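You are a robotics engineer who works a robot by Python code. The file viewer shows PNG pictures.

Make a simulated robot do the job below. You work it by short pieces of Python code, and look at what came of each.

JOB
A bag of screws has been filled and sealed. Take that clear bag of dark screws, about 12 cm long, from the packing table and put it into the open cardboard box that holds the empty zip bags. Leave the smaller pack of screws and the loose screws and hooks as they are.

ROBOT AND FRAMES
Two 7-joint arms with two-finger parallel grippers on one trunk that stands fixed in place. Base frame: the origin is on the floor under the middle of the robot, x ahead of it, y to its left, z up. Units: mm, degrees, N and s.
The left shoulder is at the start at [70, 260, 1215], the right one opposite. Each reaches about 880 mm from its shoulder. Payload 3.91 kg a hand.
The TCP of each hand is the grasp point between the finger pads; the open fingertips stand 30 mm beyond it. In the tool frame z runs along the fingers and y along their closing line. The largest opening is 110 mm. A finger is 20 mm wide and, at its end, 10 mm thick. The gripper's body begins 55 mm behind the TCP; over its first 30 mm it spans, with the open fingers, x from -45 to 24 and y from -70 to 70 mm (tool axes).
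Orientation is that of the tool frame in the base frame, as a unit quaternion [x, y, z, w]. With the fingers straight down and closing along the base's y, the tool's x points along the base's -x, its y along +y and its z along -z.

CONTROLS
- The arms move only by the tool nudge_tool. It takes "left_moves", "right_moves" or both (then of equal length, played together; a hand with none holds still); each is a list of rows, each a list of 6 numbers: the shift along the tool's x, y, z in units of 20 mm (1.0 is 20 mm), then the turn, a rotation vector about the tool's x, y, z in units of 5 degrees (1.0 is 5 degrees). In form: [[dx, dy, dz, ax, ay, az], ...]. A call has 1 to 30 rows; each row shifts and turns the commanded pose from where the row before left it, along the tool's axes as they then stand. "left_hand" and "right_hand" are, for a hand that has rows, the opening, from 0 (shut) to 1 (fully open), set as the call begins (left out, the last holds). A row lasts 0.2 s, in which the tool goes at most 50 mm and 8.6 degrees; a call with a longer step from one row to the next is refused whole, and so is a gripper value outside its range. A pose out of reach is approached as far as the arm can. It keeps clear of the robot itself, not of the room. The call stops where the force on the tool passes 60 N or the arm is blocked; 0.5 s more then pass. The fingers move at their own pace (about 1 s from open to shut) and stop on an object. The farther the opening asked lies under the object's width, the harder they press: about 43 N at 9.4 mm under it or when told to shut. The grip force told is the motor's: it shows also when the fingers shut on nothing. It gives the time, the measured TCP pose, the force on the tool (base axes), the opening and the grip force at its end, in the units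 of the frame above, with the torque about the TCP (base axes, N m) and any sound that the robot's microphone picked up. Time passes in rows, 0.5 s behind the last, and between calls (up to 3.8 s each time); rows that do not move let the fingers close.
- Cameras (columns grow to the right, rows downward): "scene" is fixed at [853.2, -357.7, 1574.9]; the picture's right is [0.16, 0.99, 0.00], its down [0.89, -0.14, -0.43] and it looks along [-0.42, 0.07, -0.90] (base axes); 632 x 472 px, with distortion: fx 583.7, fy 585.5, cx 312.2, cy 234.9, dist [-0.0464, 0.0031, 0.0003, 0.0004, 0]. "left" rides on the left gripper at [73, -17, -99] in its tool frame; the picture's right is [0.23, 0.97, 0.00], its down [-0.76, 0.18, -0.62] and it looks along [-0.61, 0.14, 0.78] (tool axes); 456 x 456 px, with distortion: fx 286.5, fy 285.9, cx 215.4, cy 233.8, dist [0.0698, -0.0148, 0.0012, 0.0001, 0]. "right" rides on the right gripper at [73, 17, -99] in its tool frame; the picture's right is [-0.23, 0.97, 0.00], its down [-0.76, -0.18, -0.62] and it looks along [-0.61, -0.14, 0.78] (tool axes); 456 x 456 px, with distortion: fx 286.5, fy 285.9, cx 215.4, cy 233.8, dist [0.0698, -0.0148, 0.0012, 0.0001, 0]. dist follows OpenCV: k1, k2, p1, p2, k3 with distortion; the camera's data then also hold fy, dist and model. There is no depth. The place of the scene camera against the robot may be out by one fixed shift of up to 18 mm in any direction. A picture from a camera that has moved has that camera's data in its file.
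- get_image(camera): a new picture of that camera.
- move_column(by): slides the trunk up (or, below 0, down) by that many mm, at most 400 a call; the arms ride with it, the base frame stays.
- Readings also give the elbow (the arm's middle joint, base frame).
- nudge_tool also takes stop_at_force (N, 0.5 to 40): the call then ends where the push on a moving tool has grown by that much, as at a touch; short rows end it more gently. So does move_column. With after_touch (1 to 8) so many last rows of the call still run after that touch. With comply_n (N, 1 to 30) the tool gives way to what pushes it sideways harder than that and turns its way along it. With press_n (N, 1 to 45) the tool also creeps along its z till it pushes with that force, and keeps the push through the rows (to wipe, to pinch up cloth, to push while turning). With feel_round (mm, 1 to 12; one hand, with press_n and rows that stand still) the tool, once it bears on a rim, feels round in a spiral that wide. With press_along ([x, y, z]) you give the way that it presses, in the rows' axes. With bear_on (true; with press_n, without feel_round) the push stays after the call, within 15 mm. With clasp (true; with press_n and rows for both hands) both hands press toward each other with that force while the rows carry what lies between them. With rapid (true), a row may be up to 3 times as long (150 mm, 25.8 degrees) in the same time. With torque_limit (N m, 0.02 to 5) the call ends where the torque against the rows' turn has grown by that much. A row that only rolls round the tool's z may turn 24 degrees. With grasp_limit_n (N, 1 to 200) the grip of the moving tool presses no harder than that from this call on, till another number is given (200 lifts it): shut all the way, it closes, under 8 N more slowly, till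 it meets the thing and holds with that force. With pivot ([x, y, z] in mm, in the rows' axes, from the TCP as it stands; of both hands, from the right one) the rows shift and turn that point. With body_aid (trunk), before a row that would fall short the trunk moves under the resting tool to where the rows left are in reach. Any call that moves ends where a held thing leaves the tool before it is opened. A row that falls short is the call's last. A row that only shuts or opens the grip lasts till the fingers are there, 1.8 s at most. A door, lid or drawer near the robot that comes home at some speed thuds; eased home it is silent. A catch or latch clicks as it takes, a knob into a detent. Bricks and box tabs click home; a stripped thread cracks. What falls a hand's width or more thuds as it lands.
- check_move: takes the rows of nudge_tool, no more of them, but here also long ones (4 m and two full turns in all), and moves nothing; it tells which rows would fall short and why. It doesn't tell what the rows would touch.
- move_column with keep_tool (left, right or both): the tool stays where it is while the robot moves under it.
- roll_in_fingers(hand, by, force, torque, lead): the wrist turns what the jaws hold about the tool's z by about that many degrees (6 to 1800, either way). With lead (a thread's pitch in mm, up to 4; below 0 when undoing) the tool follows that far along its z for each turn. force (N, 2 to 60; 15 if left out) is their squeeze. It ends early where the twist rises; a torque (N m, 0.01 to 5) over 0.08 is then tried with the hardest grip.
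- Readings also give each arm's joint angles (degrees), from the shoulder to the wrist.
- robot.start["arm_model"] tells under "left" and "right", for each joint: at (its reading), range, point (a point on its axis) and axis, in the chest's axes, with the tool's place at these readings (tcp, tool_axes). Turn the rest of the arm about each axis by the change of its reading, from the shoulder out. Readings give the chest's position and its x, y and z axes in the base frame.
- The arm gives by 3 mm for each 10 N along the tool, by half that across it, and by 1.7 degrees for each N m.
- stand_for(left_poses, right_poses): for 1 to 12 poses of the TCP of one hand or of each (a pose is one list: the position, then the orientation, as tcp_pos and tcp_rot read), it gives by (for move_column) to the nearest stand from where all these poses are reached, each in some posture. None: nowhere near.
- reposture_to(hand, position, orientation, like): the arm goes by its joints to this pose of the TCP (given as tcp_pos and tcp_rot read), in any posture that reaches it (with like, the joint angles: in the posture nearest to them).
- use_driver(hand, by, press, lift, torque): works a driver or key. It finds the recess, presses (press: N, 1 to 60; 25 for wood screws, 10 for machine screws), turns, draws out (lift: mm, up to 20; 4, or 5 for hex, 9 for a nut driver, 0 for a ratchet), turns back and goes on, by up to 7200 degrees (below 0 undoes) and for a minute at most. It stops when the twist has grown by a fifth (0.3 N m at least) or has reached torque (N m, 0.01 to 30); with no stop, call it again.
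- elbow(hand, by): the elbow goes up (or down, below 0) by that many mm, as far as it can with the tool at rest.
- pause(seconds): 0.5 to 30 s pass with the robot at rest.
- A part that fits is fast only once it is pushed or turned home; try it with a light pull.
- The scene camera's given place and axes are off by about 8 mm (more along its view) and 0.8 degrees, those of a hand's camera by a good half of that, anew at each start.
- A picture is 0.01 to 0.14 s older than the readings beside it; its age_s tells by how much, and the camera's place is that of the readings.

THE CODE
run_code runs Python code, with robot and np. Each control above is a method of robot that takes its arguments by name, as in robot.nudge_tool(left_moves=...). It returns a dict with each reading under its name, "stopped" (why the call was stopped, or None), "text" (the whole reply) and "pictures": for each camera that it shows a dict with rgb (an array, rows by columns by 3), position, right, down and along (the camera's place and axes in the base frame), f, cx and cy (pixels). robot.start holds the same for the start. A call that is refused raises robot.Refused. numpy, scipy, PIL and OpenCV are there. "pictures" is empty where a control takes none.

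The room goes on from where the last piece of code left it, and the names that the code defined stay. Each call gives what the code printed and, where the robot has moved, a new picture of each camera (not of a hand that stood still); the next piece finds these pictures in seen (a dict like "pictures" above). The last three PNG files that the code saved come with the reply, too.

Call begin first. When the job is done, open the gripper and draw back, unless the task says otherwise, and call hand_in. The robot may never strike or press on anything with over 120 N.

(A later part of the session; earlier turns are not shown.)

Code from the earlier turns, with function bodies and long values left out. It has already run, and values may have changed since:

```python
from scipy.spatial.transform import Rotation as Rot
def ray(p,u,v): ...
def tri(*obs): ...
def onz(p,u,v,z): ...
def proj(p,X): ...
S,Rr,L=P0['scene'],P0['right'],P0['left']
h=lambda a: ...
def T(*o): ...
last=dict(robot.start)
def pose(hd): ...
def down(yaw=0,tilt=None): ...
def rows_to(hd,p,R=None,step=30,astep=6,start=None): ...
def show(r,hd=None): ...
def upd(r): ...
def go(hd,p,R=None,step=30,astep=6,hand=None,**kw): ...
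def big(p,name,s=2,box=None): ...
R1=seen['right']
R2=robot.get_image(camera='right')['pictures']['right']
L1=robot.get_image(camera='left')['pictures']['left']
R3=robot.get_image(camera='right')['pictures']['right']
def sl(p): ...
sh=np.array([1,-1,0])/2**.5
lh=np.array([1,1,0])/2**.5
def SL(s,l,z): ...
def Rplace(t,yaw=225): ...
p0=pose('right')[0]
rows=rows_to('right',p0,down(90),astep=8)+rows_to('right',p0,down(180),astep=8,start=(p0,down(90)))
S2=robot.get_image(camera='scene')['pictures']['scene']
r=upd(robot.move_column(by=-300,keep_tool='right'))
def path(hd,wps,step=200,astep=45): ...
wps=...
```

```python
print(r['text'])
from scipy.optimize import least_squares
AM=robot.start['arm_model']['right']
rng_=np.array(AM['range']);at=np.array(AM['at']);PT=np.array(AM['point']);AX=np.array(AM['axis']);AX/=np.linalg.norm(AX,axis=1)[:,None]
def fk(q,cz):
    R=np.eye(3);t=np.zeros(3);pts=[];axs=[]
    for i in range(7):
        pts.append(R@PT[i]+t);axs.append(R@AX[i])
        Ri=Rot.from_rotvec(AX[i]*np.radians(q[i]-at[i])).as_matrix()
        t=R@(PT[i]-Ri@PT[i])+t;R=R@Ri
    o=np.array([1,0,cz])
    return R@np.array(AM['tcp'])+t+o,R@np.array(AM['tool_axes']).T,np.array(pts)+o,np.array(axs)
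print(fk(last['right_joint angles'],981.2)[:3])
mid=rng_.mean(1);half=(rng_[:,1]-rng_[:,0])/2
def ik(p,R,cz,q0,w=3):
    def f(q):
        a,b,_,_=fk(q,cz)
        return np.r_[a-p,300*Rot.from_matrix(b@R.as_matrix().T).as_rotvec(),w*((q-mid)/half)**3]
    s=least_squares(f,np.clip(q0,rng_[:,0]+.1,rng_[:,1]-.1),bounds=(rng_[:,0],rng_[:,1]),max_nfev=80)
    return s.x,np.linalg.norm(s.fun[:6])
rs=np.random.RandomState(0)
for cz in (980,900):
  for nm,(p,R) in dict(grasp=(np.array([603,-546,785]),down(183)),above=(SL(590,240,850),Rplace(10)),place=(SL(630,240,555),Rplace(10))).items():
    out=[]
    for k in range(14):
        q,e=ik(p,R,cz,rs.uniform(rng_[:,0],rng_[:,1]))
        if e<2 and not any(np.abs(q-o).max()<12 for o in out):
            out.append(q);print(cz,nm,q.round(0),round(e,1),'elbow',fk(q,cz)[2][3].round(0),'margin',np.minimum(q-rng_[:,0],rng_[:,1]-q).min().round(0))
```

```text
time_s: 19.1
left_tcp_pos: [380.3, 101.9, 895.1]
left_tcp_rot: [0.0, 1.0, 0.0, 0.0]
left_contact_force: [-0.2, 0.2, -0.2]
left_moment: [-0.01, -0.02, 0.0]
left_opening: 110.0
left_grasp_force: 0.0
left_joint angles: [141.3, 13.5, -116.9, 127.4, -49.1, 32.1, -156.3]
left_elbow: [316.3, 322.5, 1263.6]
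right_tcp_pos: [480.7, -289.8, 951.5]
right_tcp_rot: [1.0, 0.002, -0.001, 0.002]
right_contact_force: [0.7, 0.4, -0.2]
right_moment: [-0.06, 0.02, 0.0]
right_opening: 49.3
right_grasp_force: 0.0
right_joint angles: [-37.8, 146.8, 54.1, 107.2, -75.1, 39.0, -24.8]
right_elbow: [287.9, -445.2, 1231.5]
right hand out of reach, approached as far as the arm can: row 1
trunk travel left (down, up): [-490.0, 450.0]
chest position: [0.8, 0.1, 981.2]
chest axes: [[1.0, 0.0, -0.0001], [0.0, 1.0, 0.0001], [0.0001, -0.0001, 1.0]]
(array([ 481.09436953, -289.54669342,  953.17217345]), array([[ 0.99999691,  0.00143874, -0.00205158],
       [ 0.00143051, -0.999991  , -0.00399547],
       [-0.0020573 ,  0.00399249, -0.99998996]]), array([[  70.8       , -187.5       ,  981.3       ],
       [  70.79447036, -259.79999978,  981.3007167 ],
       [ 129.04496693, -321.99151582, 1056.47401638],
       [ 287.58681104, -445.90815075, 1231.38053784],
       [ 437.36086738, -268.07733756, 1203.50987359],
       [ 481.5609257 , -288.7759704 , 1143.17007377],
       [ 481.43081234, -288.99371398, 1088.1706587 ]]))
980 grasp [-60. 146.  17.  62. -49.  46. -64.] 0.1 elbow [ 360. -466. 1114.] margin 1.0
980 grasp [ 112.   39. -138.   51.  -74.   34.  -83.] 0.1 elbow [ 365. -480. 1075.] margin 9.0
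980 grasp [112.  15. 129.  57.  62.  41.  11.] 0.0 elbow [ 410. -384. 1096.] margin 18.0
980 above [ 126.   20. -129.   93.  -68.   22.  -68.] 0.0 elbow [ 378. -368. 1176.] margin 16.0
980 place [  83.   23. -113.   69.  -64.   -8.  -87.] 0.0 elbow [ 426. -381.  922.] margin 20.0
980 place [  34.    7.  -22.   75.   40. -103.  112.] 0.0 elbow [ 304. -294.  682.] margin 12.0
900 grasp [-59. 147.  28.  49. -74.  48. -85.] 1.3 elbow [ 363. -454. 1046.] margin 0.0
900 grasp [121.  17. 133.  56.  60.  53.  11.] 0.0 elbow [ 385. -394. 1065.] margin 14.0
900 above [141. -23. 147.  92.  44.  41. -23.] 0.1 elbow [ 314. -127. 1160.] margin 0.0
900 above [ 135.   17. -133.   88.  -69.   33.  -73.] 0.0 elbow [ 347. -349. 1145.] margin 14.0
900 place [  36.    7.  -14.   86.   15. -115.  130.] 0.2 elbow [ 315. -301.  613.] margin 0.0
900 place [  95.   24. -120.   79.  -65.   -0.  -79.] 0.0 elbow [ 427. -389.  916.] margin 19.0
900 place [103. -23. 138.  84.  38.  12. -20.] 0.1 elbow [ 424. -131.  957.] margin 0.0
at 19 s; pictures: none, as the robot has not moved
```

```python
q0=np.array(last['right_joint angles'])
for tp in ([480,-330,950],[500,-420,930]):
    q1,e=ik(np.array(tp),down(183),981,np.array([126,20,-129,93,-68,22,-68.]))
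    print(tp,q1.round(0),e)
    for a in np.linspace(0,1,9):
        p,R,pts,_=fk(q0+(q1-q0)*a,981);print('  ',p.round(0),R[:,2].round(2),'elbow',pts[3].round(0))
```

```text
[480, -330, 950] [ 146.   36. -133.  107.  -73.   39.  -33.] 0.03531839717961469
   [ 481. -290.  953.] [-0. -0. -1.] elbow [ 288. -446. 1231.]
   [ 441. -441.  997.] [ 0.14  0.05 -0.99] elbow [ 166. -526. 1235.]
   [ 385. -529.  969.] [ 0.24  0.22 -0.95] elbow [  75. -589. 1171.]
   [ 368. -536.  900.] [ 0.28  0.45 -0.85] elbow [  49. -627. 1074.]
   [ 398. -475.  845.] [ 0.22  0.65 -0.73] elbow [  94. -639.  994.]
   [ 437. -385.  832.] [ 0.05  0.73 -0.68] elbow [ 180. -623.  970.]
   [ 461. -312.  848.] [-0.1   0.63 -0.77] elbow [ 263. -585. 1017.]
   [ 474. -290.  882.] [-0.12  0.37 -0.92] elbow [ 301. -530. 1117.]
   [ 480. -330.  950.] [ 0.  0. -1.] elbow [ 268. -463. 1234.]
[500, -420, 930] [ 144.   41. -141.   97.  -76.   36.  -51.] 0.04418775265199281
   [ 481. -290.  953.] [-0. -0. -1.] elbow [ 288. -446. 1231.]
   [ 444. -449.  998.] [ 0.14  0.03 -0.99] elbow [ 167. -523. 1237.]
   [ 383. -548.  970.] [ 0.24  0.18 -0.96] elbow [  75. -585. 1178.]
   [ 359. -567.  893.] [ 0.28  0.4  -0.87] elbow [  44. -624. 1084.]
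   [ 385. -520.  824.] [ 0.23  0.59 -0.77] elbow [  80. -639. 1003.]
   [ 430. -441.  796.] [ 0.08  0.68 -0.73] elbow [ 159. -629.  971.]
   [ 466. -379.  805.] [-0.06  0.6  -0.8 ] elbow [ 241. -598. 1006.]
   [ 491. -369.  845.] [-0.1   0.35 -0.93] elbow [ 285. -552. 1096.]
   [ 500. -420.  930.] [ 0.  0. -1.] elbow [ 264. -495. 1209.]
at 19 s; pictures: none, as the robot has not moved
```

```python
r=upd(robot.move_column(by=150));show(r,'right');print(r['chest position'])
cz=r['chest position'][2]
tp=np.array([490,-320,930+cz-981])
q1,e=ik(tp,down(183),cz,np.array([146,36,-133,107,-73,39,-33.]));print(q1,e)
try:
    r=upd(robot.reposture_to(hand='right',position=[float(x) for x in tp],orientation=[float(x) for x in down(183).as_quat()],like=[float(x) for x in q1]));show(r,'right');print(r['chest position'])
except robot.Refused as ex: print(ex)
```

```text
stopped None; time_s 21.6; right_tcp_pos [479.9, -290.0, 1100.2]; right_tcp_rot [1.0, 0.002, -0.001, 0.001]; right_contact_force [-0.2, -0.4, -0.2]; right_moment [0.01, 0.0, 0.0]; right_opening 49.3; right_grasp_force 0.0; right_joint angles [-37.9, 146.7, 54.2, 107.2, -75.2, 39.0, -24.8]; right_elbow [286.2, -445.7, 1378.9]; 
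[0.1, -0.6, 1130.6]
[ 142.06958534   35.36886066 -131.86540781  106.74465551  -71.66081198
   36.57278365  -31.17997138] 0.030966160087443358
it found no way there; nothing moved
at 22 s; pictures: scene, right, left
```

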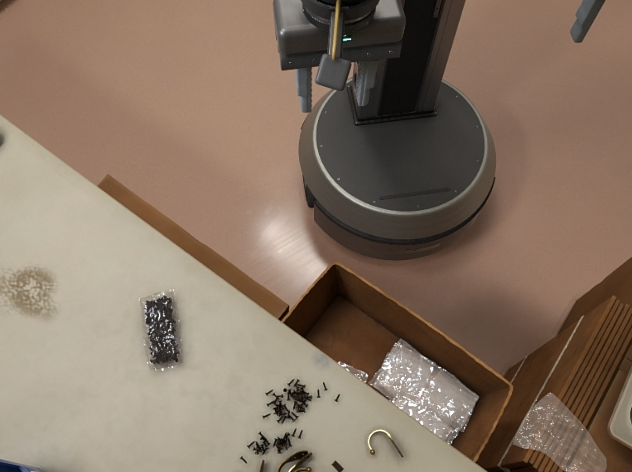

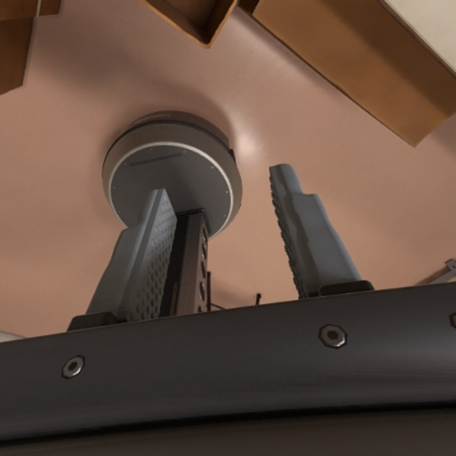

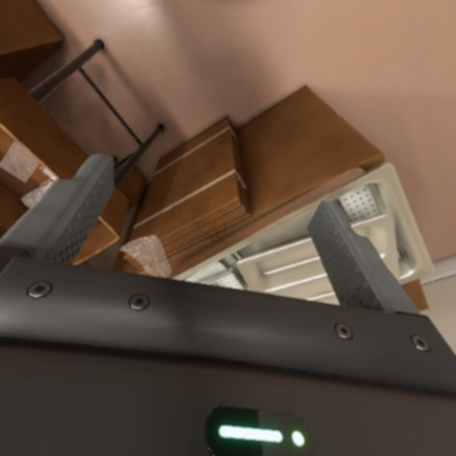

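```python
q0=np.array(last['right_joint angles']);p0=pose('right')[0]
res=[]
for x in (330,400,470):
  for y in (-400,-500,-600):
    for z in (930,980,1030):
        tp=np.array([x,y,z],float)
        q1,e=ik(tp,down(183),cz,np.array([140,36,-133,107,-73,39,-33.]))
        if e>1: continue
        Pp=np.array([fk(q0+(q1-q0)*a,cz)[0] for a in np.linspace(0,1,15)])
        d=tp-p0;t=np.clip((Pp-p0)@d/(d@d),0,1)
        dev=np.linalg.norm(Pp-(p0+t[:,None]*d),axis=1).max()
        res.append((round(dev),round(min(z,p0[2])-Pp[:,2].min()),tp,q1.round(0)))
for a in sorted(res,key=lambda a:a[0])[:14]:print(a)
```

```text
(157, 47, array([ 330., -400., 1030.]), array([ 154.,   63., -131.,  140.,  -83.,   31.,  -24.]))
(162, 108, array([ 470., -500., 1030.]), array([ 144.,   53., -143.,   98.,  -80.,   28.,  -61.]))
(168, 57, array([ 400., -500.,  980.]), array([ 147.,   67., -142.,  115.,  -84.,   18.,  -53.]))
(169, 66, array([ 400., -400., 1030.]), array([ 147.,   55., -134.,  126.,  -79.,   27.,  -32.]))
(170, 97, array([ 470., -600.,  980.]), array([ 136.,   60., -143.,   81.,  -82.,   22.,  -81.]))
(184, 78, array([ 470., -500.,  980.]), array([ 136.,   58., -138.,  100.,  -79.,   21.,  -59.]))
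(187, 32, array([ 330., -400.,  980.]), array([ 145.,   65., -130.,  143.,  -81.,   21.,  -22.]))
(195, 47, array([ 400., -400.,  980.]), array([ 138.,   58., -131.,  128.,  -77.,   20.,  -30.]))
(196, 50, array([ 400., -600.,  930.]), array([ 143.,   74., -147.,   97.,  -84.,   12.,  -76.]))
(198, 68, array([ 470., -600.,  930.]), array([ 127.,   64., -136.,   82.,  -80.,   17.,  -80.]))
(201, 87, array([ 470., -400., 1030.]), array([ 140.,   47., -135.,  110.,  -75.,   28.,  -40.]))
(204, 35, array([ 400., -500.,  930.]), array([ 134.,   71., -134.,  116.,  -83.,   12.,  -53.]))
(211, 22, array([ 330., -400.,  930.]), array([ 134.,   67., -130.,  143.,  -78.,   11.,  -21.]))
(214, 55, array([ 470., -500.,  930.]), array([ 127.,   60., -133.,  101.,  -77.,   15.,  -58.]))
at 22 s; pictures: none, as the robot has not moved
```

```python
for tp in ([360,-420,990],[330,-400,980],[400,-500,970],[400,-400,980],[400,-600,930]):
    q1,e=ik(np.array(tp,float),down(183),cz,np.array([140,36,-133,107,-73,39,-33.]))
    try:
        r=upd(robot.reposture_to(hand='right',position=[float(x) for x in tp],orientation=[float(x) for x in down(183).as_quat()],like=[float(x) for x in q1]));show(r,'right');print(r['chest position']);break
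    except robot.Refused as ex: print(tp,ex)
```

```text
stopped None; time_s 28.1; right_tcp_pos [360.7, -419.5, 990.0]; right_tcp_rot [1.0, 0.024, 0.001, -0.002]; right_contact_force [-0.5, 0.0, -0.2]; right_moment [0.03, -0.03, 0.01]; right_opening 49.3; right_grasp_force 0.1; right_joint angles [142.8, 65.5, -128.1, 133.6, -84.6, 22.1, -30.6]; right_elbow [194.6, -594.0, 1261.5]; 
[-0.1, -0.7, 1131.1]
at 28 s; pictures: scene, right
```

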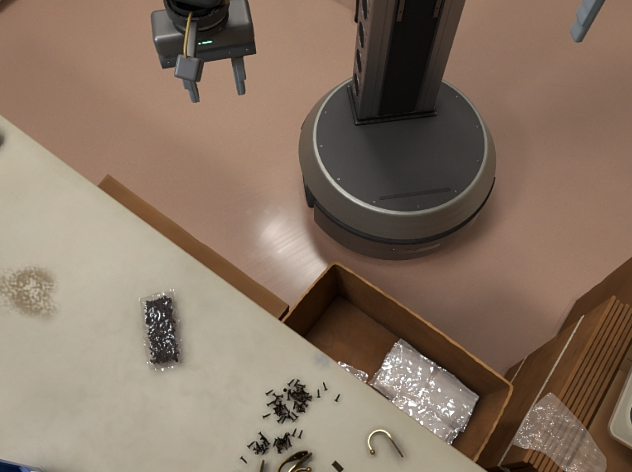

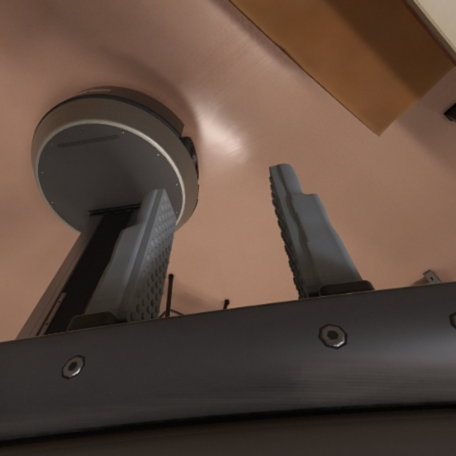

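```python
print(robot.check_move(right_moves=rows_to('right',[560,-480,1040],down(183)))['text'])
r=go('right',[560,-480,1040],down(183),hand=0.8)
r=upd(robot.move_column(by=-140));show(r,'right');print(r['chest position'])
wps=[([603,-546,860],down(183)),([603,-546,785],down(183)),([603,-546,860],down(183)),(SL(590,240,860),Rplace(10)),(SL(630,240,555),Rplace(10))]
print(robot.check_move(right_moves=path('right',wps))['text'])
```

```text
every row is in reach
stopped None; time_s 30.3; right_tcp_pos [560.6, -479.9, 1038.0]; right_tcp_rot [1.0, 0.029, -0.002, 0.0]; right_contact_force [0.8, 0.6, -0.3]; right_moment [0.03, -0.04, 0.03]; right_opening 88.4; right_grasp_force 0.1; right_joint angles [130.9, 39.6, -139.7, 74.1, -79.4, 34.7, -69.2]; right_elbow [317.2, -485.1, 1311.4]; 
stopped None; time_s 32.6; right_tcp_pos [561.4, -479.5, 897.6]; right_tcp_rot [1.0, 0.029, -0.001, 0.001]; right_contact_force [0.0, -1.0, 0.3]; right_moment [0.0, 0.01, -0.02]; right_opening 88.4; right_grasp_force 0.0; right_joint angles [131.3, 39.4, -140.8, 74.4, -78.3, 35.2, -68.8]; right_elbow [314.5, -484.4, 1173.7]; 
[1.8, 0.4, 991.1]
every row is in reach
at 33 s; pictures: scene, right, left
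```

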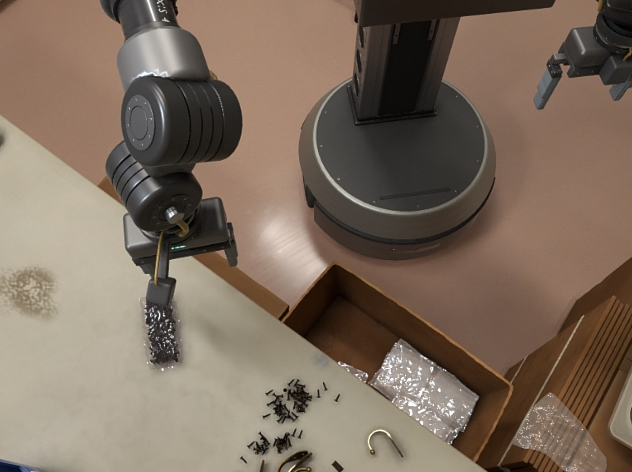

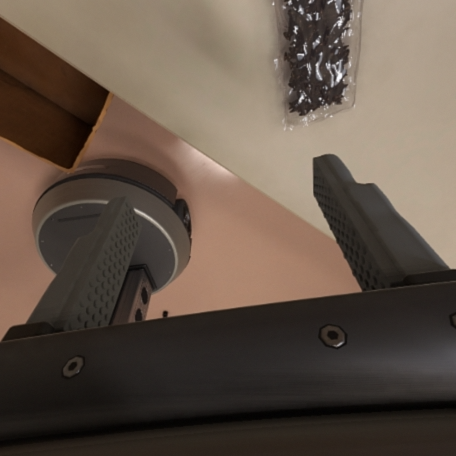

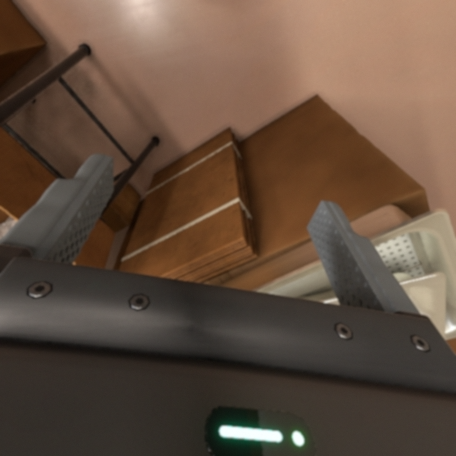

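```python
R4=seen['right']
r=go('right',[603,-546,850],down(183))
R5=robot.get_image(camera='right')['pictures']['right'];big(R5,'r5',2)
```

```text
stopped None; time_s 33.8; right_tcp_pos [603.2, -547.7, 850.0]; right_tcp_rot [1.0, 0.025, 0.0, -0.001]; right_contact_force [-0.2, -0.4, -0.8]; right_moment [-0.03, -0.02, 0.0]; right_opening 88.4; right_grasp_force 0.1; right_joint angles [118.3, 34.7, -147.4, 48.4, -75.0, 43.5, -85.2]; right_elbow [364.8, -463.5, 1118.9];
at 34 s; pictures: scene, right, r5.png
```

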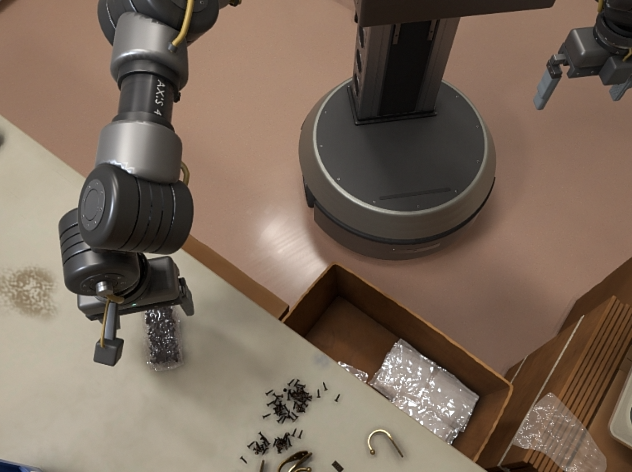

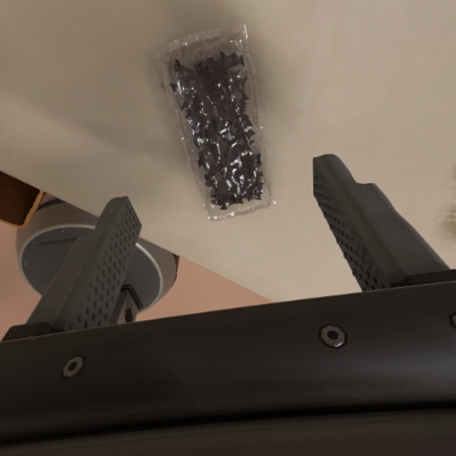

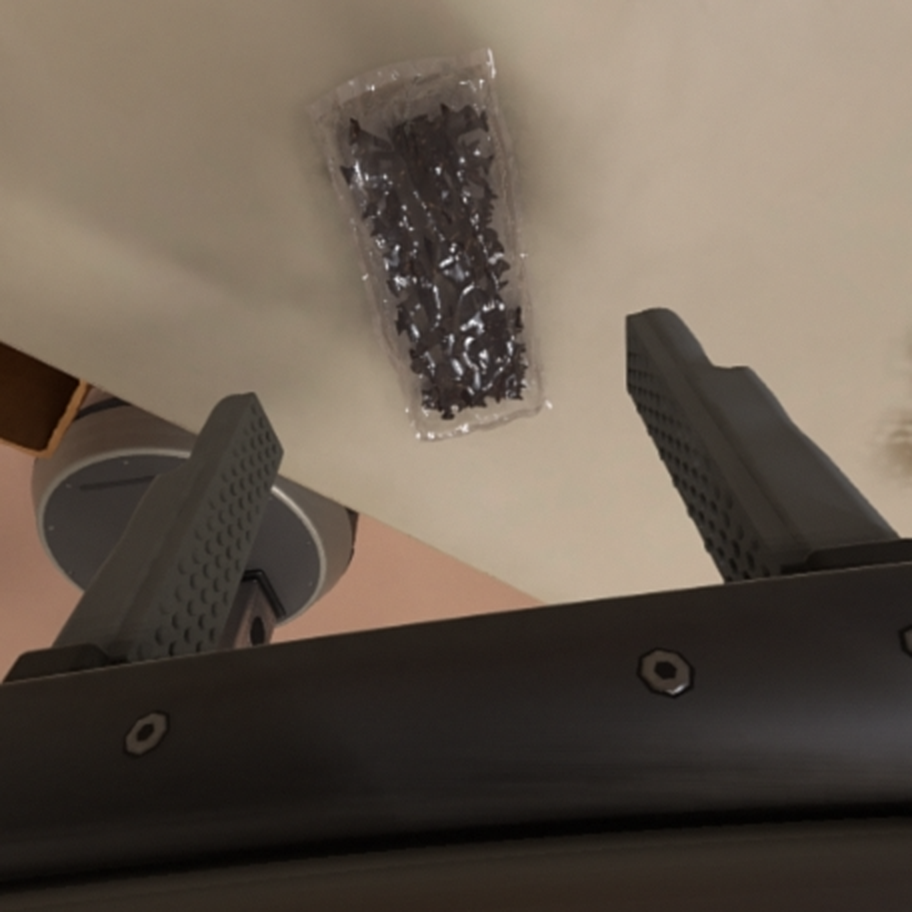

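```python
cs=[T((R2,333,263),(R5,550,406)),T((R2,452,208),(R5,417,440)),T((R2,513,441),(R5,306,108)),T((R2,423,460),(R5,491,49))]
for c in cs:print(c)
C=np.array([c[0] for c in cs]);ctr=C.mean(0);d=(C[2]+C[3]-C[0]-C[1])/2
print(ctr,np.linalg.norm(d),np.degrees(np.arctan2(d[1],d[0])))
for z in (762,768):print([onz(R5,h(u),h(v),z) for u,v in [(550,406),(417,440),(306,108),(491,49)]])
```

```text
(array([ 554.3, -580.8,  766.4]), [2.8, 2.8])
(array([ 545.5, -529. ,  763.7]), [1.8, 1.8])
(array([ 660.3, -521.1,  763.3]), [1.6, 1.6])
(array([ 663.9, -570.7,  760.9]), [3.3, 3.3])
[ 606.    -550.4    763.575] 112.59903418768735 4.586098896170804
[array([ 550.7, -584.1,  762. ]), array([ 544. , -530.5,  762. ]), array([ 659.8, -522.4,  762. ]), array([ 663.5, -573.9,  762. ])]
[array([ 554.7, -583.4,  768. ]), array([ 548.2, -531.5,  768. ]), array([ 660.3, -523.6,  768. ]), array([ 663.9, -573.5,  768. ])]
at 34 s; pictures: none, as the robot has not moved
```

```python
r=go('right',[605,-549.5,808],down(184.5),step=15)
r=go('right',[605,-549.5,778],down(184.5),step=2,stop_at_force=4)
```

```text
stopped None; time_s 34.9; right_tcp_pos [603.3, -547.5, 811.9]; right_tcp_rot [0.999, 0.041, 0.001, 0.007]; right_contact_force [0.7, 0.3, 7.4]; right_moment [-0.33, 0.05, 0.01]; right_opening 88.4; right_grasp_force 0.5; right_joint angles [114.9, 36.7, -144.3, 51.3, -71.2, 38.5, -83.1]; right_elbow [364.2, -472.2, 1099.4]; 
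stopped stopped in row 3 (right hand): the force on the tool changed by as much as was asked; the commanded pose now lies on the row's line, as far along as the tool got; time_s 36.0; right_tcp_pos [605.7, -547.6, 810.7]; right_tcp_rot [0.999, 0.041, 0.003, 0.01]; right_contact_force [0.8, -1.0, 3.7]; right_moment [-0.11, 0.0, 0.01]; right_opening 88.4; right_grasp_force 0.3; right_joint angles [115.2, 37.0, -143.9, 52.2, -71.2, 37.4, -82.5]; right_elbow [366.6, -472.4, 1099.9];
at 36 s; pictures: scene, right
```

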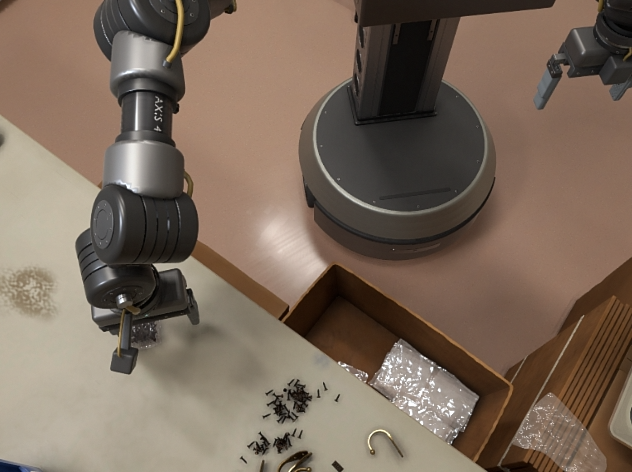

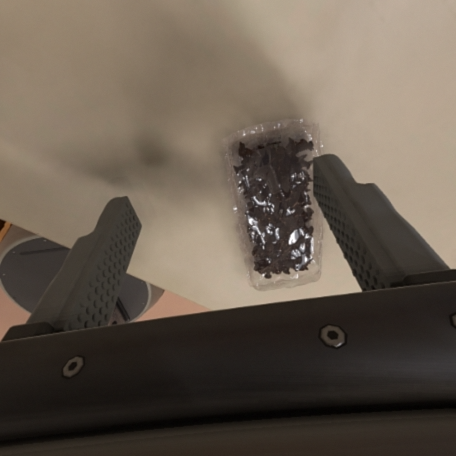

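```python
R6=seen['right'];big(R6,'r6',2)
r=go('right',[605,-549.5,855],down(184.5),step=15)
print(r['text'])
R7=robot.get_image(camera='right')['pictures']['right'];big(R7,'r7',2)
S3=robot.get_image(camera='scene')['pictures']['scene'];big(S3,'s3',4,(40,220,260,420))
```

```text
stopped None; time_s 37.0; right_tcp_pos [604.1, -549.9, 853.8]; right_tcp_rot [0.999, 0.037, -0.003, -0.009]; right_contact_force [0.5, -0.4, -0.1]; right_moment [-0.02, -0.03, 0.01]; right_opening 88.4; right_grasp_force 0.0; right_joint angles [116.7, 33.3, -147.7, 43.2, -77.8, 46.3, -90.9]; right_elbow [368.5, -454.4, 1109.9]; 
time_s: 37.0
left_tcp_pos: [381.5, 102.5, 905.2]
left_tcp_rot: [0.0, 1.0, 0.0, 0.0]
left_contact_force: [0.8, 0.8, -0.9]
left_moment: [0.03, 0.02, -0.02]
left_opening: 110.0
left_grasp_force: 0.0
left_joint angles: [141.4, 13.6, -116.8, 127.2, -49.2, 32.2, -156.4]
left_elbow: [315.7, 320.9, 1270.6]
right_tcp_pos: [604.1, -549.9, 853.8]
right_tcp_rot: [0.999, 0.037, -0.003, -0.009]
right_contact_force: [0.5, -0.4, -0.1]
right_moment: [-0.02, -0.03, 0.01]
right_opening: 88.4
right_grasp_force: 0.0
right_joint angles: [116.7, 33.3, -147.7, 43.2, -77.8, 46.3, -90.9]
right_elbow: [368.5, -454.4, 1109.9]
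right joints allow a turn about the tool's z of: [270.0, -80.0]
trunk travel left (down, up): [-500.0, 440.0]
chest position: [1.9, -0.3, 990.0]
chest axes: [[1.0, 0.0, -0.0005], [0.0, 1.0, 0.0], [0.0005, 0.0, 1.0]]
at 37 s; pictures: scene, right, r6.png, r7.png, s3.png
```

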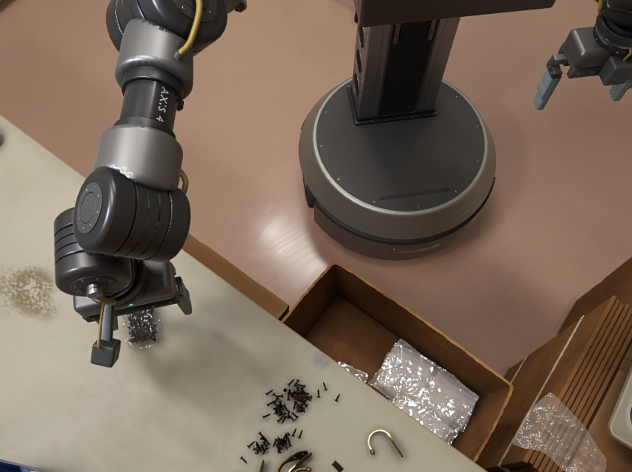

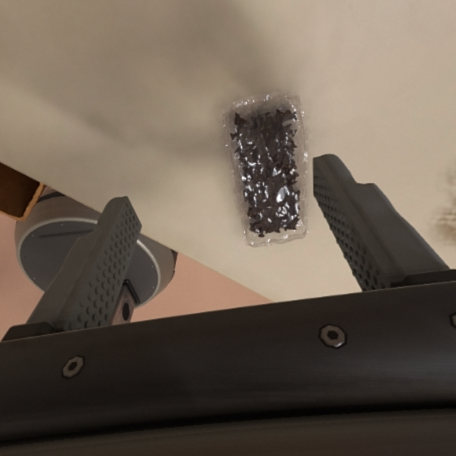

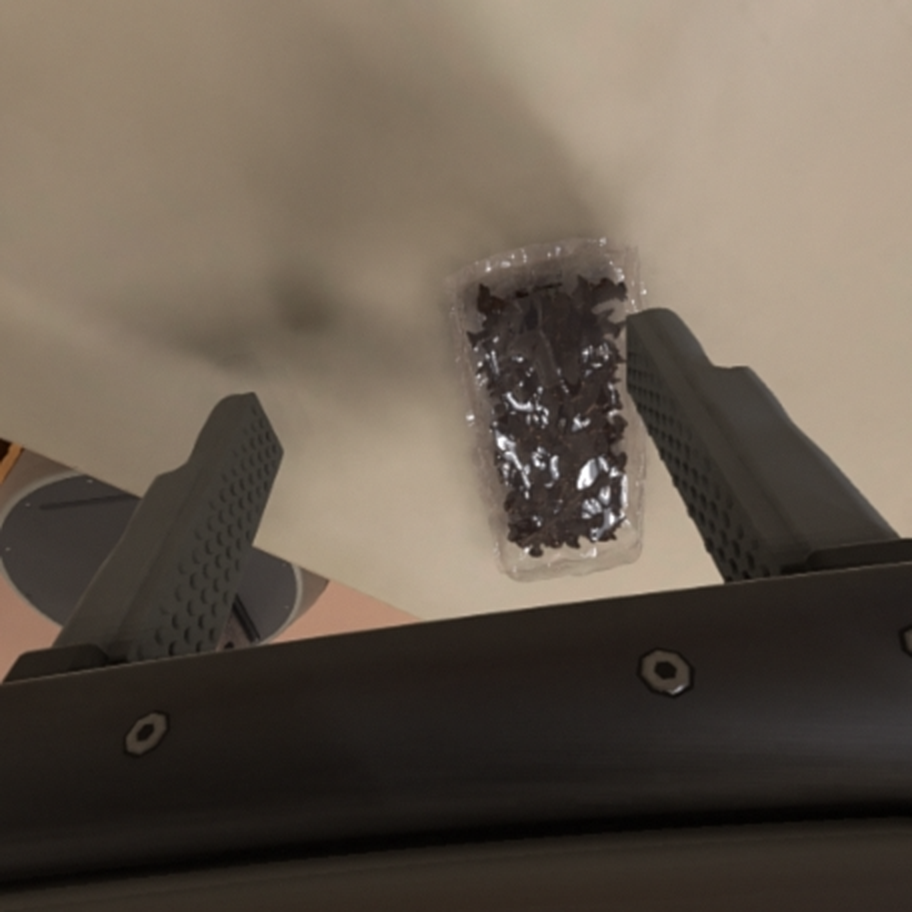

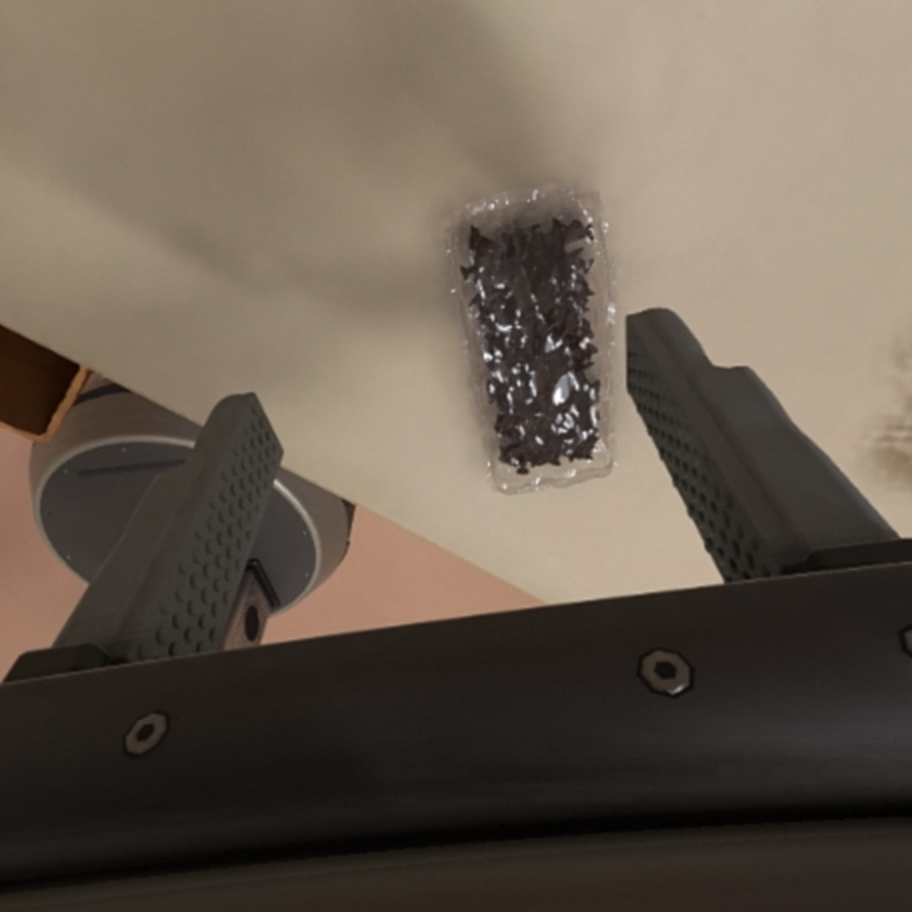

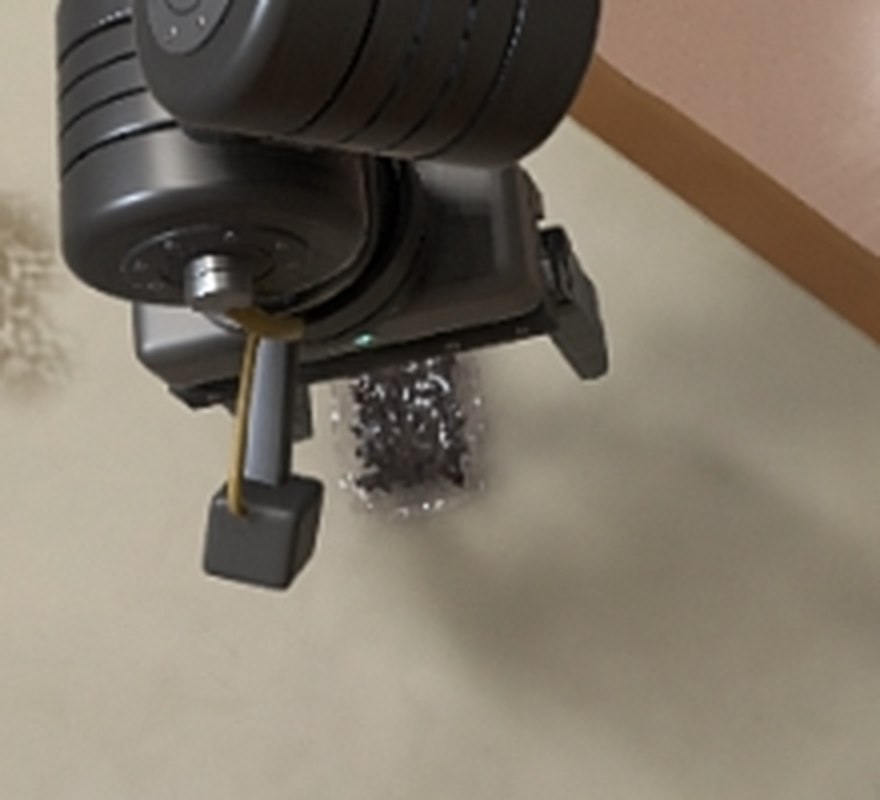

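```python
C=np.array([onz(R7,h(u),h(v),765) for u,v in [(613,474),(497,494),(446,213),(600,183)]]);print(C)
ctr=C.mean(0);d=(C[2]+C[3]-C[0]-C[1])/2;print(ctr,np.linalg.norm(d),np.degrees(np.arctan2(d[1],d[0])))
C=np.array([onz(R6,h(u),h(v),765) for u,v in [(642,561),(506,582),(446,277),(635,238)]]);print(C)
ctr=C.mean(0);d=(C[2]+C[3]-C[0]-C[1])/2;print(ctr,np.linalg.norm(d),np.degrees(np.arctan2(d[1],d[0])))
print(T((R6,536,553),(R7,523,470)),T((R6,481,285),(R7,472,228)))
print('old same feats',onz(R5,h(448),h(415),768),onz(R5,h(353),h(120),768),'new',onz(R7,h(523),h(470),768),onz(R7,h(472),h(228),768))
```

```text
[[ 514.1 -611.8  765. ]
 [ 509.7 -562.8  765. ]
 [ 627.6 -557.   765. ]
 [ 628.4 -603.1  765. ]]
[ 569.95  -583.675  765.   ] 116.32614710373588 3.573261968130409
[[ 509.3 -612.   765. ]
 [ 505.5 -561.7  765. ]
 [ 625.4 -554.5  765. ]
 [ 627.4 -601.2  765. ]]
[ 566.9  -582.35  765.  ] 119.33985084622823 4.32506043473846
(array([ 526.5, -573.7,  771.1]), [0.8, 0.8]) (array([ 619.7, -564. ,  758.4]), [0.6, 0.6])
old same feats [ 557.6 -545.3  768. ] [ 655.6 -535.2  768. ] new [ 524.2 -574.6  768. ] [ 622.9 -564.4  768. ]
at 37 s; pictures: none, as the robot has not moved
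```

```python
r=go('right',[571,-581,850],down(184.5),step=15,hand=1.0)
r=go('right',[571,-581,822],down(184.5),step=5,stop_at_force=4)
R8=robot.get_image(camera='right')['pictures']['right'];big(R8,'r8',2)
```

```text
stopped None; time_s 38.3; right_tcp_pos [570.3, -581.1, 852.5]; right_tcp_rot [0.999, 0.041, 0.0, 0.002]; right_contact_force [0.4, 0.5, -0.2]; right_moment [0.0, -0.02, 0.01]; right_opening 110.1; right_grasp_force 0.2; right_joint angles [121.2, 41.1, -144.9, 52.7, -78.1, 37.8, -90.4]; right_elbow [334.6, -492.4, 1121.9]; 
stopped None; time_s 40.1; right_tcp_pos [572.5, -582.5, 821.1]; right_tcp_rot [0.999, 0.04, 0.0, -0.003]; right_contact_force [0.3, -0.1, -0.3]; right_moment [0.01, 0.02, -0.02]; right_opening 110.1; right_grasp_force 0.0; right_joint angles [118.1, 42.7, -142.9, 53.8, -75.2, 35.8, -88.4]; right_elbow [339.5, -501.6, 1105.7];
at 40 s; pictures: scene, right, r8.png
```

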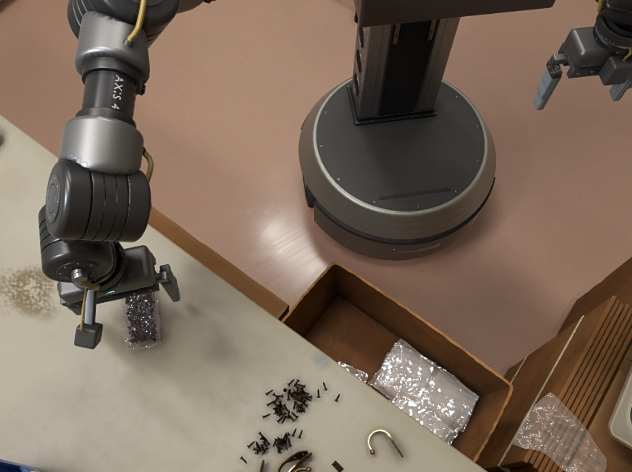

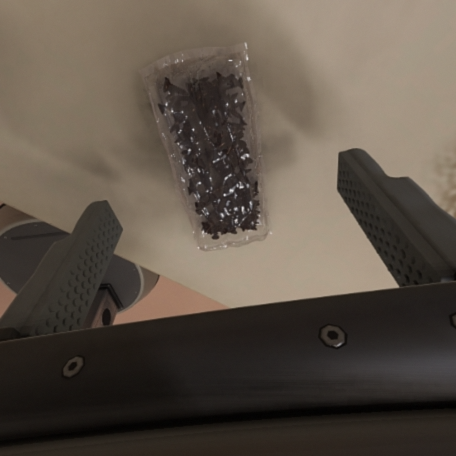

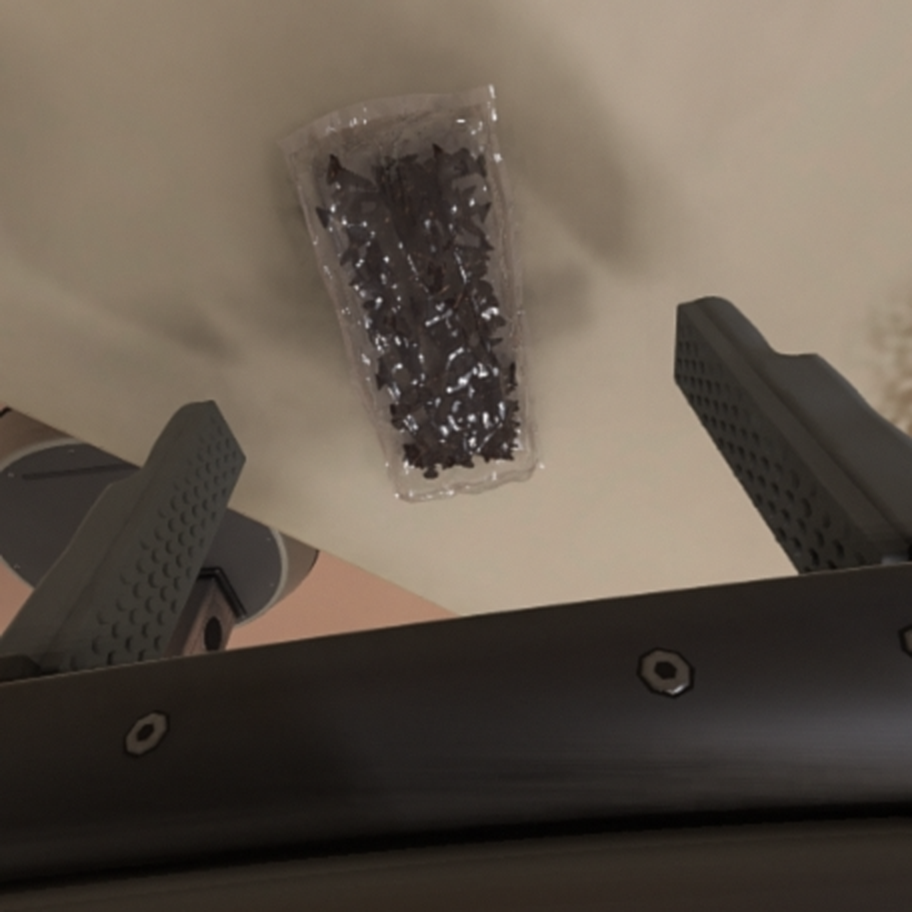

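```python
C=np.array([onz(R8,h(u),h(v),766) for u,v in [(543,467),(398,501),(277,143),(493,85)]]);print(C.mean(0))
r=go('right',[570,-581,776],down(184.5),step=2.5,stop_at_force=4)
```

```text
[ 572.8   -582.825  766.   ]
stopped stopped in row 19 (right hand): the force on the tool changed by as much as was asked; the commanded pose now lies on the row's line, as far along as the tool got; time_s 44.4; right_tcp_pos [572.0, -579.8, 780.5]; right_tcp_rot [0.999, 0.04, -0.001, 0.001]; right_contact_force [-0.5, 0.3, 0.3]; right_moment [0.04, 0.02, -0.01]; right_opening 110.1; right_grasp_force 0.0; right_joint angles [114.2, 45.0, -140.0, 57.2, -71.5, 31.3, -84.8]; right_elbow [335.3, -513.8, 1081.9];
at 44 s; pictures: scene, right
```

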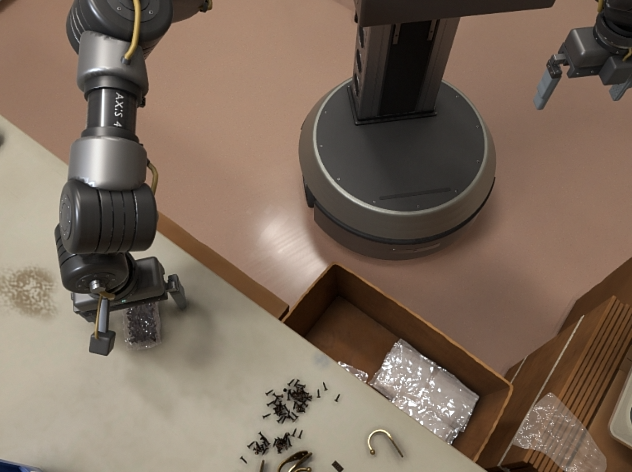

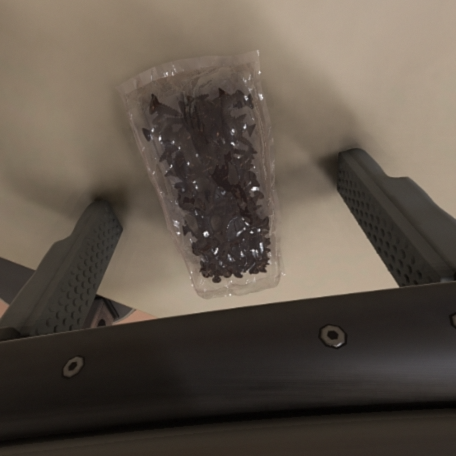

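```python
r=upd(robot.nudge_tool(right_moves=[[0,0,-0.15,0,0,0]]));show(r,'right')
r=upd(robot.nudge_tool(right_moves=[[0]*6]*8,right_hand=0.0,grasp_limit_n=20));show(r,'right')
```

```text
stopped None; time_s 45.0; right_tcp_pos [570.4, -580.3, 782.4]; right_tcp_rot [0.999, 0.04, -0.001, 0.001]; right_contact_force [0.4, -0.9, 0.2]; right_moment [0.0, -0.02, -0.06]; right_opening 110.1; right_grasp_force 0.0; right_joint angles [114.6, 45.0, -140.0, 57.2, -71.8, 31.4, -84.9]; right_elbow [338.2, -512.6, 1085.4]; 
stopped None; time_s 49.9; right_tcp_pos [570.2, -580.4, 782.0]; right_tcp_rot [0.999, 0.04, 0.0, 0.001]; right_contact_force [-0.2, -0.7, 0.2]; right_moment [0.0, 0.01, -0.02]; right_opening 48.1; right_grasp_force 17.4; right_joint angles [114.6, 45.3, -139.8, 57.6, -71.8, 31.1, -84.7]; right_elbow [337.0, -515.1, 1080.6];
at 50 s; pictures: scene, right
```

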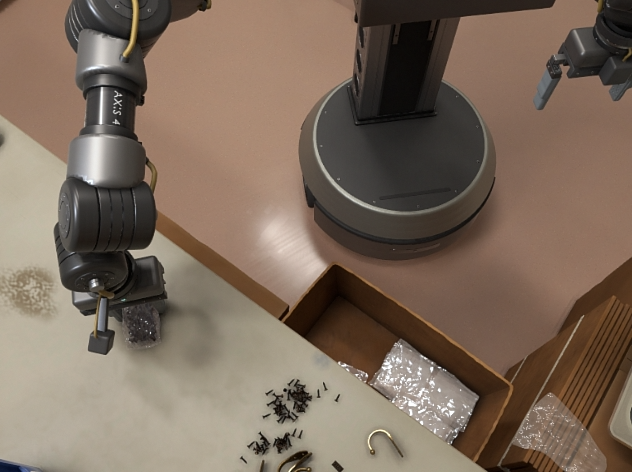

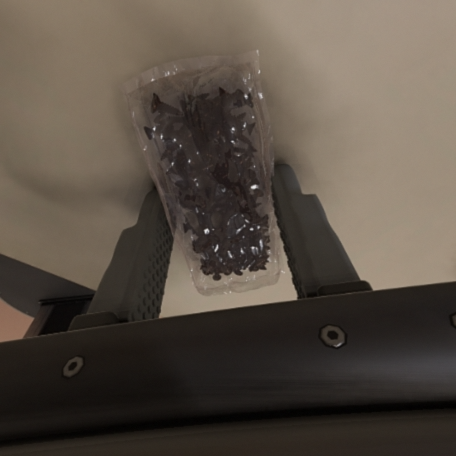

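```python
r=go('right',[570,-580.5,812],down(184.5),step=5)
r=upd(robot.pause(seconds=1));show(r,'right')
```

```text
stopped None; time_s 51.7; right_tcp_pos [568.9, -578.7, 812.9]; right_tcp_rot [0.999, 0.04, 0.0, 0.001]; right_contact_force [0.1, 0.4, -1.6]; right_moment [0.0, 0.02, -0.05]; right_opening 48.1; right_grasp_force 17.4; right_joint angles [117.7, 44.0, -141.0, 56.1, -75.1, 33.1, -87.0]; right_elbow [332.6, -509.9, 1100.2]; 
stopped None; time_s 52.7; right_tcp_pos [569.0, -578.8, 812.6]; right_tcp_rot [0.999, 0.04, 0.0, 0.001]; right_contact_force [0.5, 0.3, -2.0]; right_moment [0.02, 0.04, 0.01]; right_opening 48.1; right_grasp_force 16.5; right_joint angles [117.7, 44.0, -141.0, 56.1, -75.0, 33.1, -86.9]; right_elbow [332.6, -509.9, 1100.2];
at 53 s; pictures: scene, right
```

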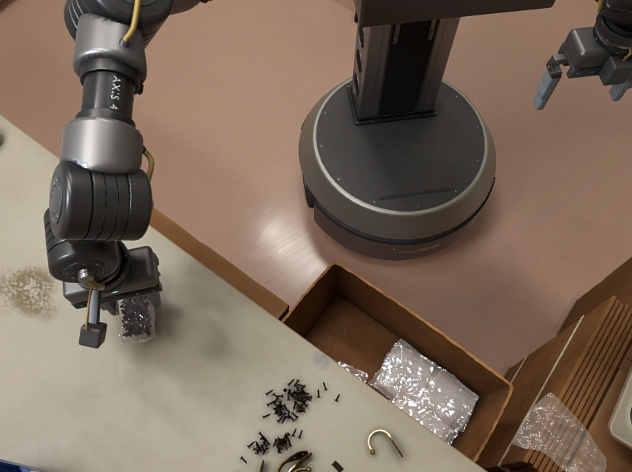

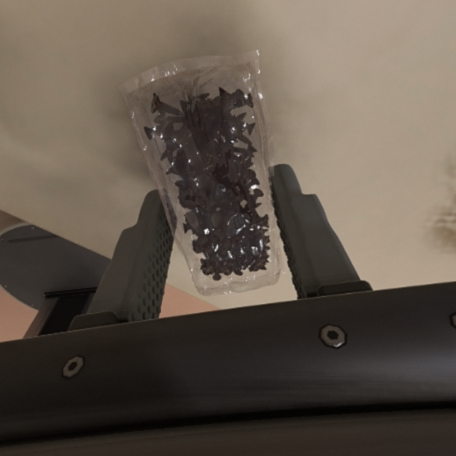

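```python
tl=8
sax=lambda z:635-(z-550)*np.tan(np.radians(tl))
r=go('right',[560,-570,850],down(184.5),step=10)
rows=rows_to('right',SL(sax(850),235,850),Rplace(tl),step=15,astep=3)
print(len(rows),robot.check_move(right_moves=rows)['text'])
r=upd(robot.nudge_tool(right_moves=rows));show(r,'right')
R9=robot.get_image(camera='right')['pictures']['right'];big(R9,'r9',2)
```

```text
stopped None; time_s 53.8; right_tcp_pos [561.4, -569.7, 851.3]; right_tcp_rot [0.999, 0.04, 0.0, 0.001]; right_contact_force [0.8, 0.3, -1.7]; right_moment [-0.02, 0.01, -0.02]; right_opening 48.1; right_grasp_force 16.7; right_joint angles [122.8, 44.0, -140.9, 58.8, -79.4, 33.1, -87.1]; right_elbow [322.8, -508.7, 1126.1]; 
22 every row is in reach
stopped None; time_s 58.7; right_tcp_pos [588.2, -252.2, 851.8]; right_tcp_rot [0.924, 0.378, 0.029, 0.06]; right_contact_force [-0.1, -0.2, -1.5]; right_moment [-0.01, -0.01, 0.0]; right_opening 48.1; right_grasp_force 17.6; right_joint angles [121.4, 23.1, -122.9, 90.8, -72.5, 21.0, -71.1]; right_elbow [385.1, -384.0, 1161.9];
at 59 s; pictures: scene, right, r9.png
```

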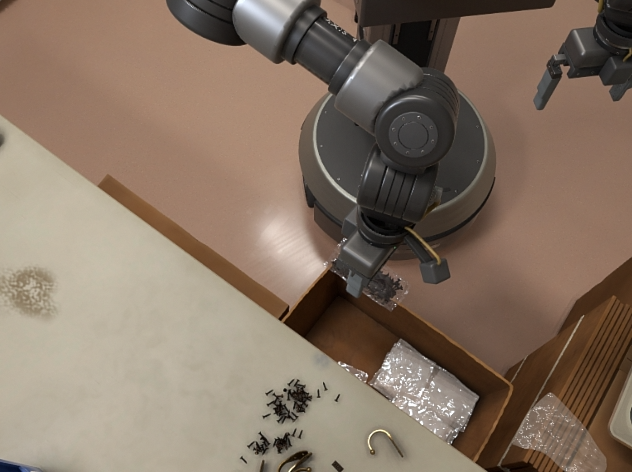

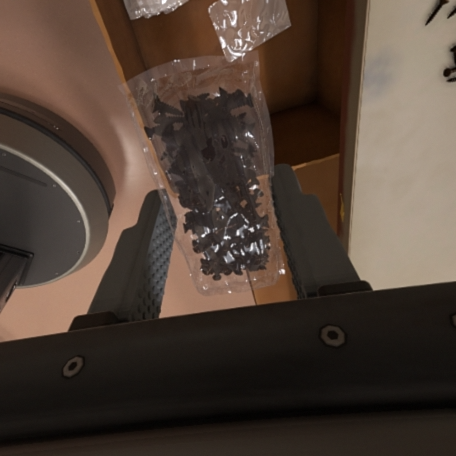

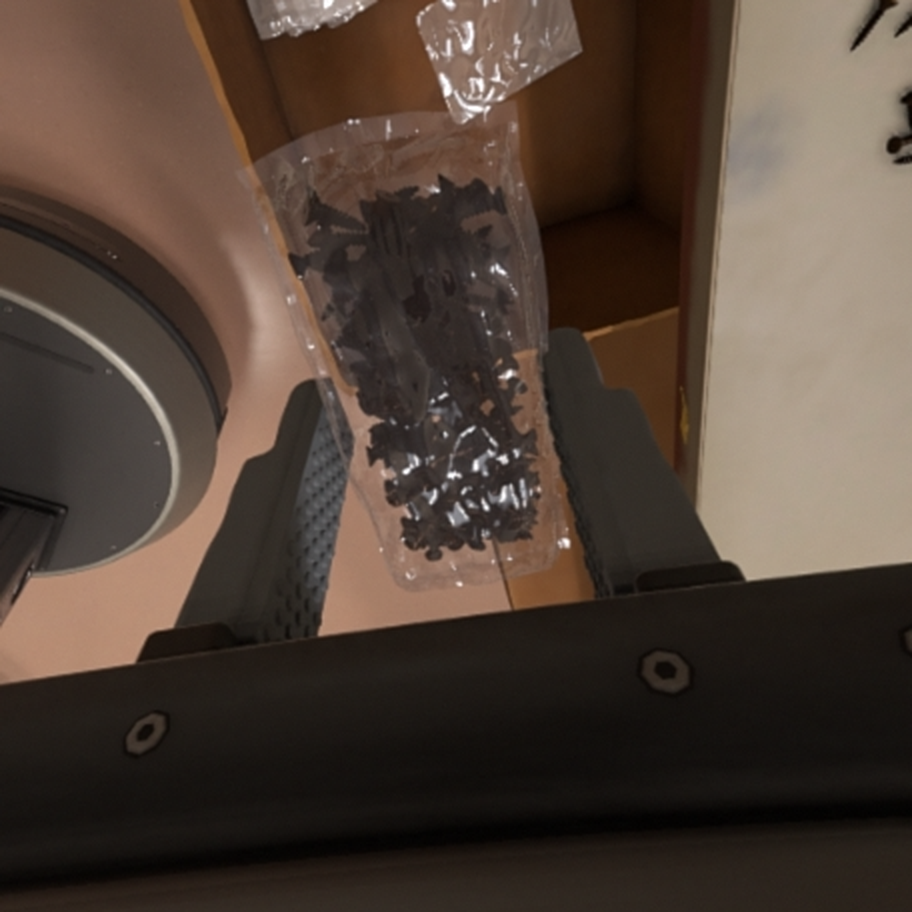

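```python
print('edge',[sl(onz(R9,h(u),h(v),750)) for u,v in [(737,0),(715,270),(697,500)]])
for z in (655,665):
  print('near rim',[sl(onz(R9,h(u),h(v),z)) for u,v in [(188,0),(240,140),(290,275)]],'end',[sl(onz(R9,h(u),h(v),z)) for u,v in [(590,334),(676,310)]])
print('flat corners',[ (sl(x[0]),x[1]) for x in [T((R9,459,125),(R3,474,304)),T((R9,582,49),(R3,444,377)),T((R9,417,17),(R3,528,323))]])
print('floor corner',sl(onz(R9,h(636),h(203),515)),'pile',sl(onz(R9,h(262),h(38),525)))
wps=[(SL(sax(z),235,z),Rplace(tl)) for z in (700,535)]
print(robot.check_move(right_moves=path('right',wps,step=30))['text'])
q=np.array(last['right_joint angles'])
for z in (700,620,545):
    q,e=ik(SL(sax(z),235,z),Rplace(tl),990,q,w=1);pts=fk(q,990)[2];print(z,q.round(0),[sl(p) for p in pts[3:]])
```

```text
edge [array([709., 288., 750.]), array([709., 211., 750.]), array([707.,  95., 750.])]
near rim [array([547., 331., 655.]), array([545., 285., 655.]), array([543., 226., 655.])] end [array([692., 148., 655.]), array([741., 147., 655.])]
near rim [array([549., 330., 665.]), array([547., 285., 665.]), array([545., 229., 665.])] end [array([688., 153., 665.]), array([736., 153., 665.])]
flat corners [(array([654., 248., 512.]), [5.7, 5.7]), (array([736., 266., 515.]), [5.8, 5.8]), (array([642., 306., 509.]), [4.8, 4.8])]
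floor corner [776. 164. 515.] pile [556. 316. 525.]
every row is in reach
700 [ 103.   25. -123.   87.  -66.    6.  -74.] [array([ 575.,   18., 1057.]), array([569., 233., 963.]), array([587., 235., 888.]), array([595., 235., 834.])]
620 [  91.   25. -118.   78.  -65.   -1.  -81.] [array([579.,  23., 984.]), array([589., 235., 885.]), array([599., 235., 808.]), array([606., 235., 754.])]
545 [  79.   23. -111.   65.  -63.   -7.  -91.] [array([569.,  28., 914.]), array([607., 235., 811.]), array([609., 235., 733.]), array([617., 235., 679.])]
at 59 s; pictures: scene
```

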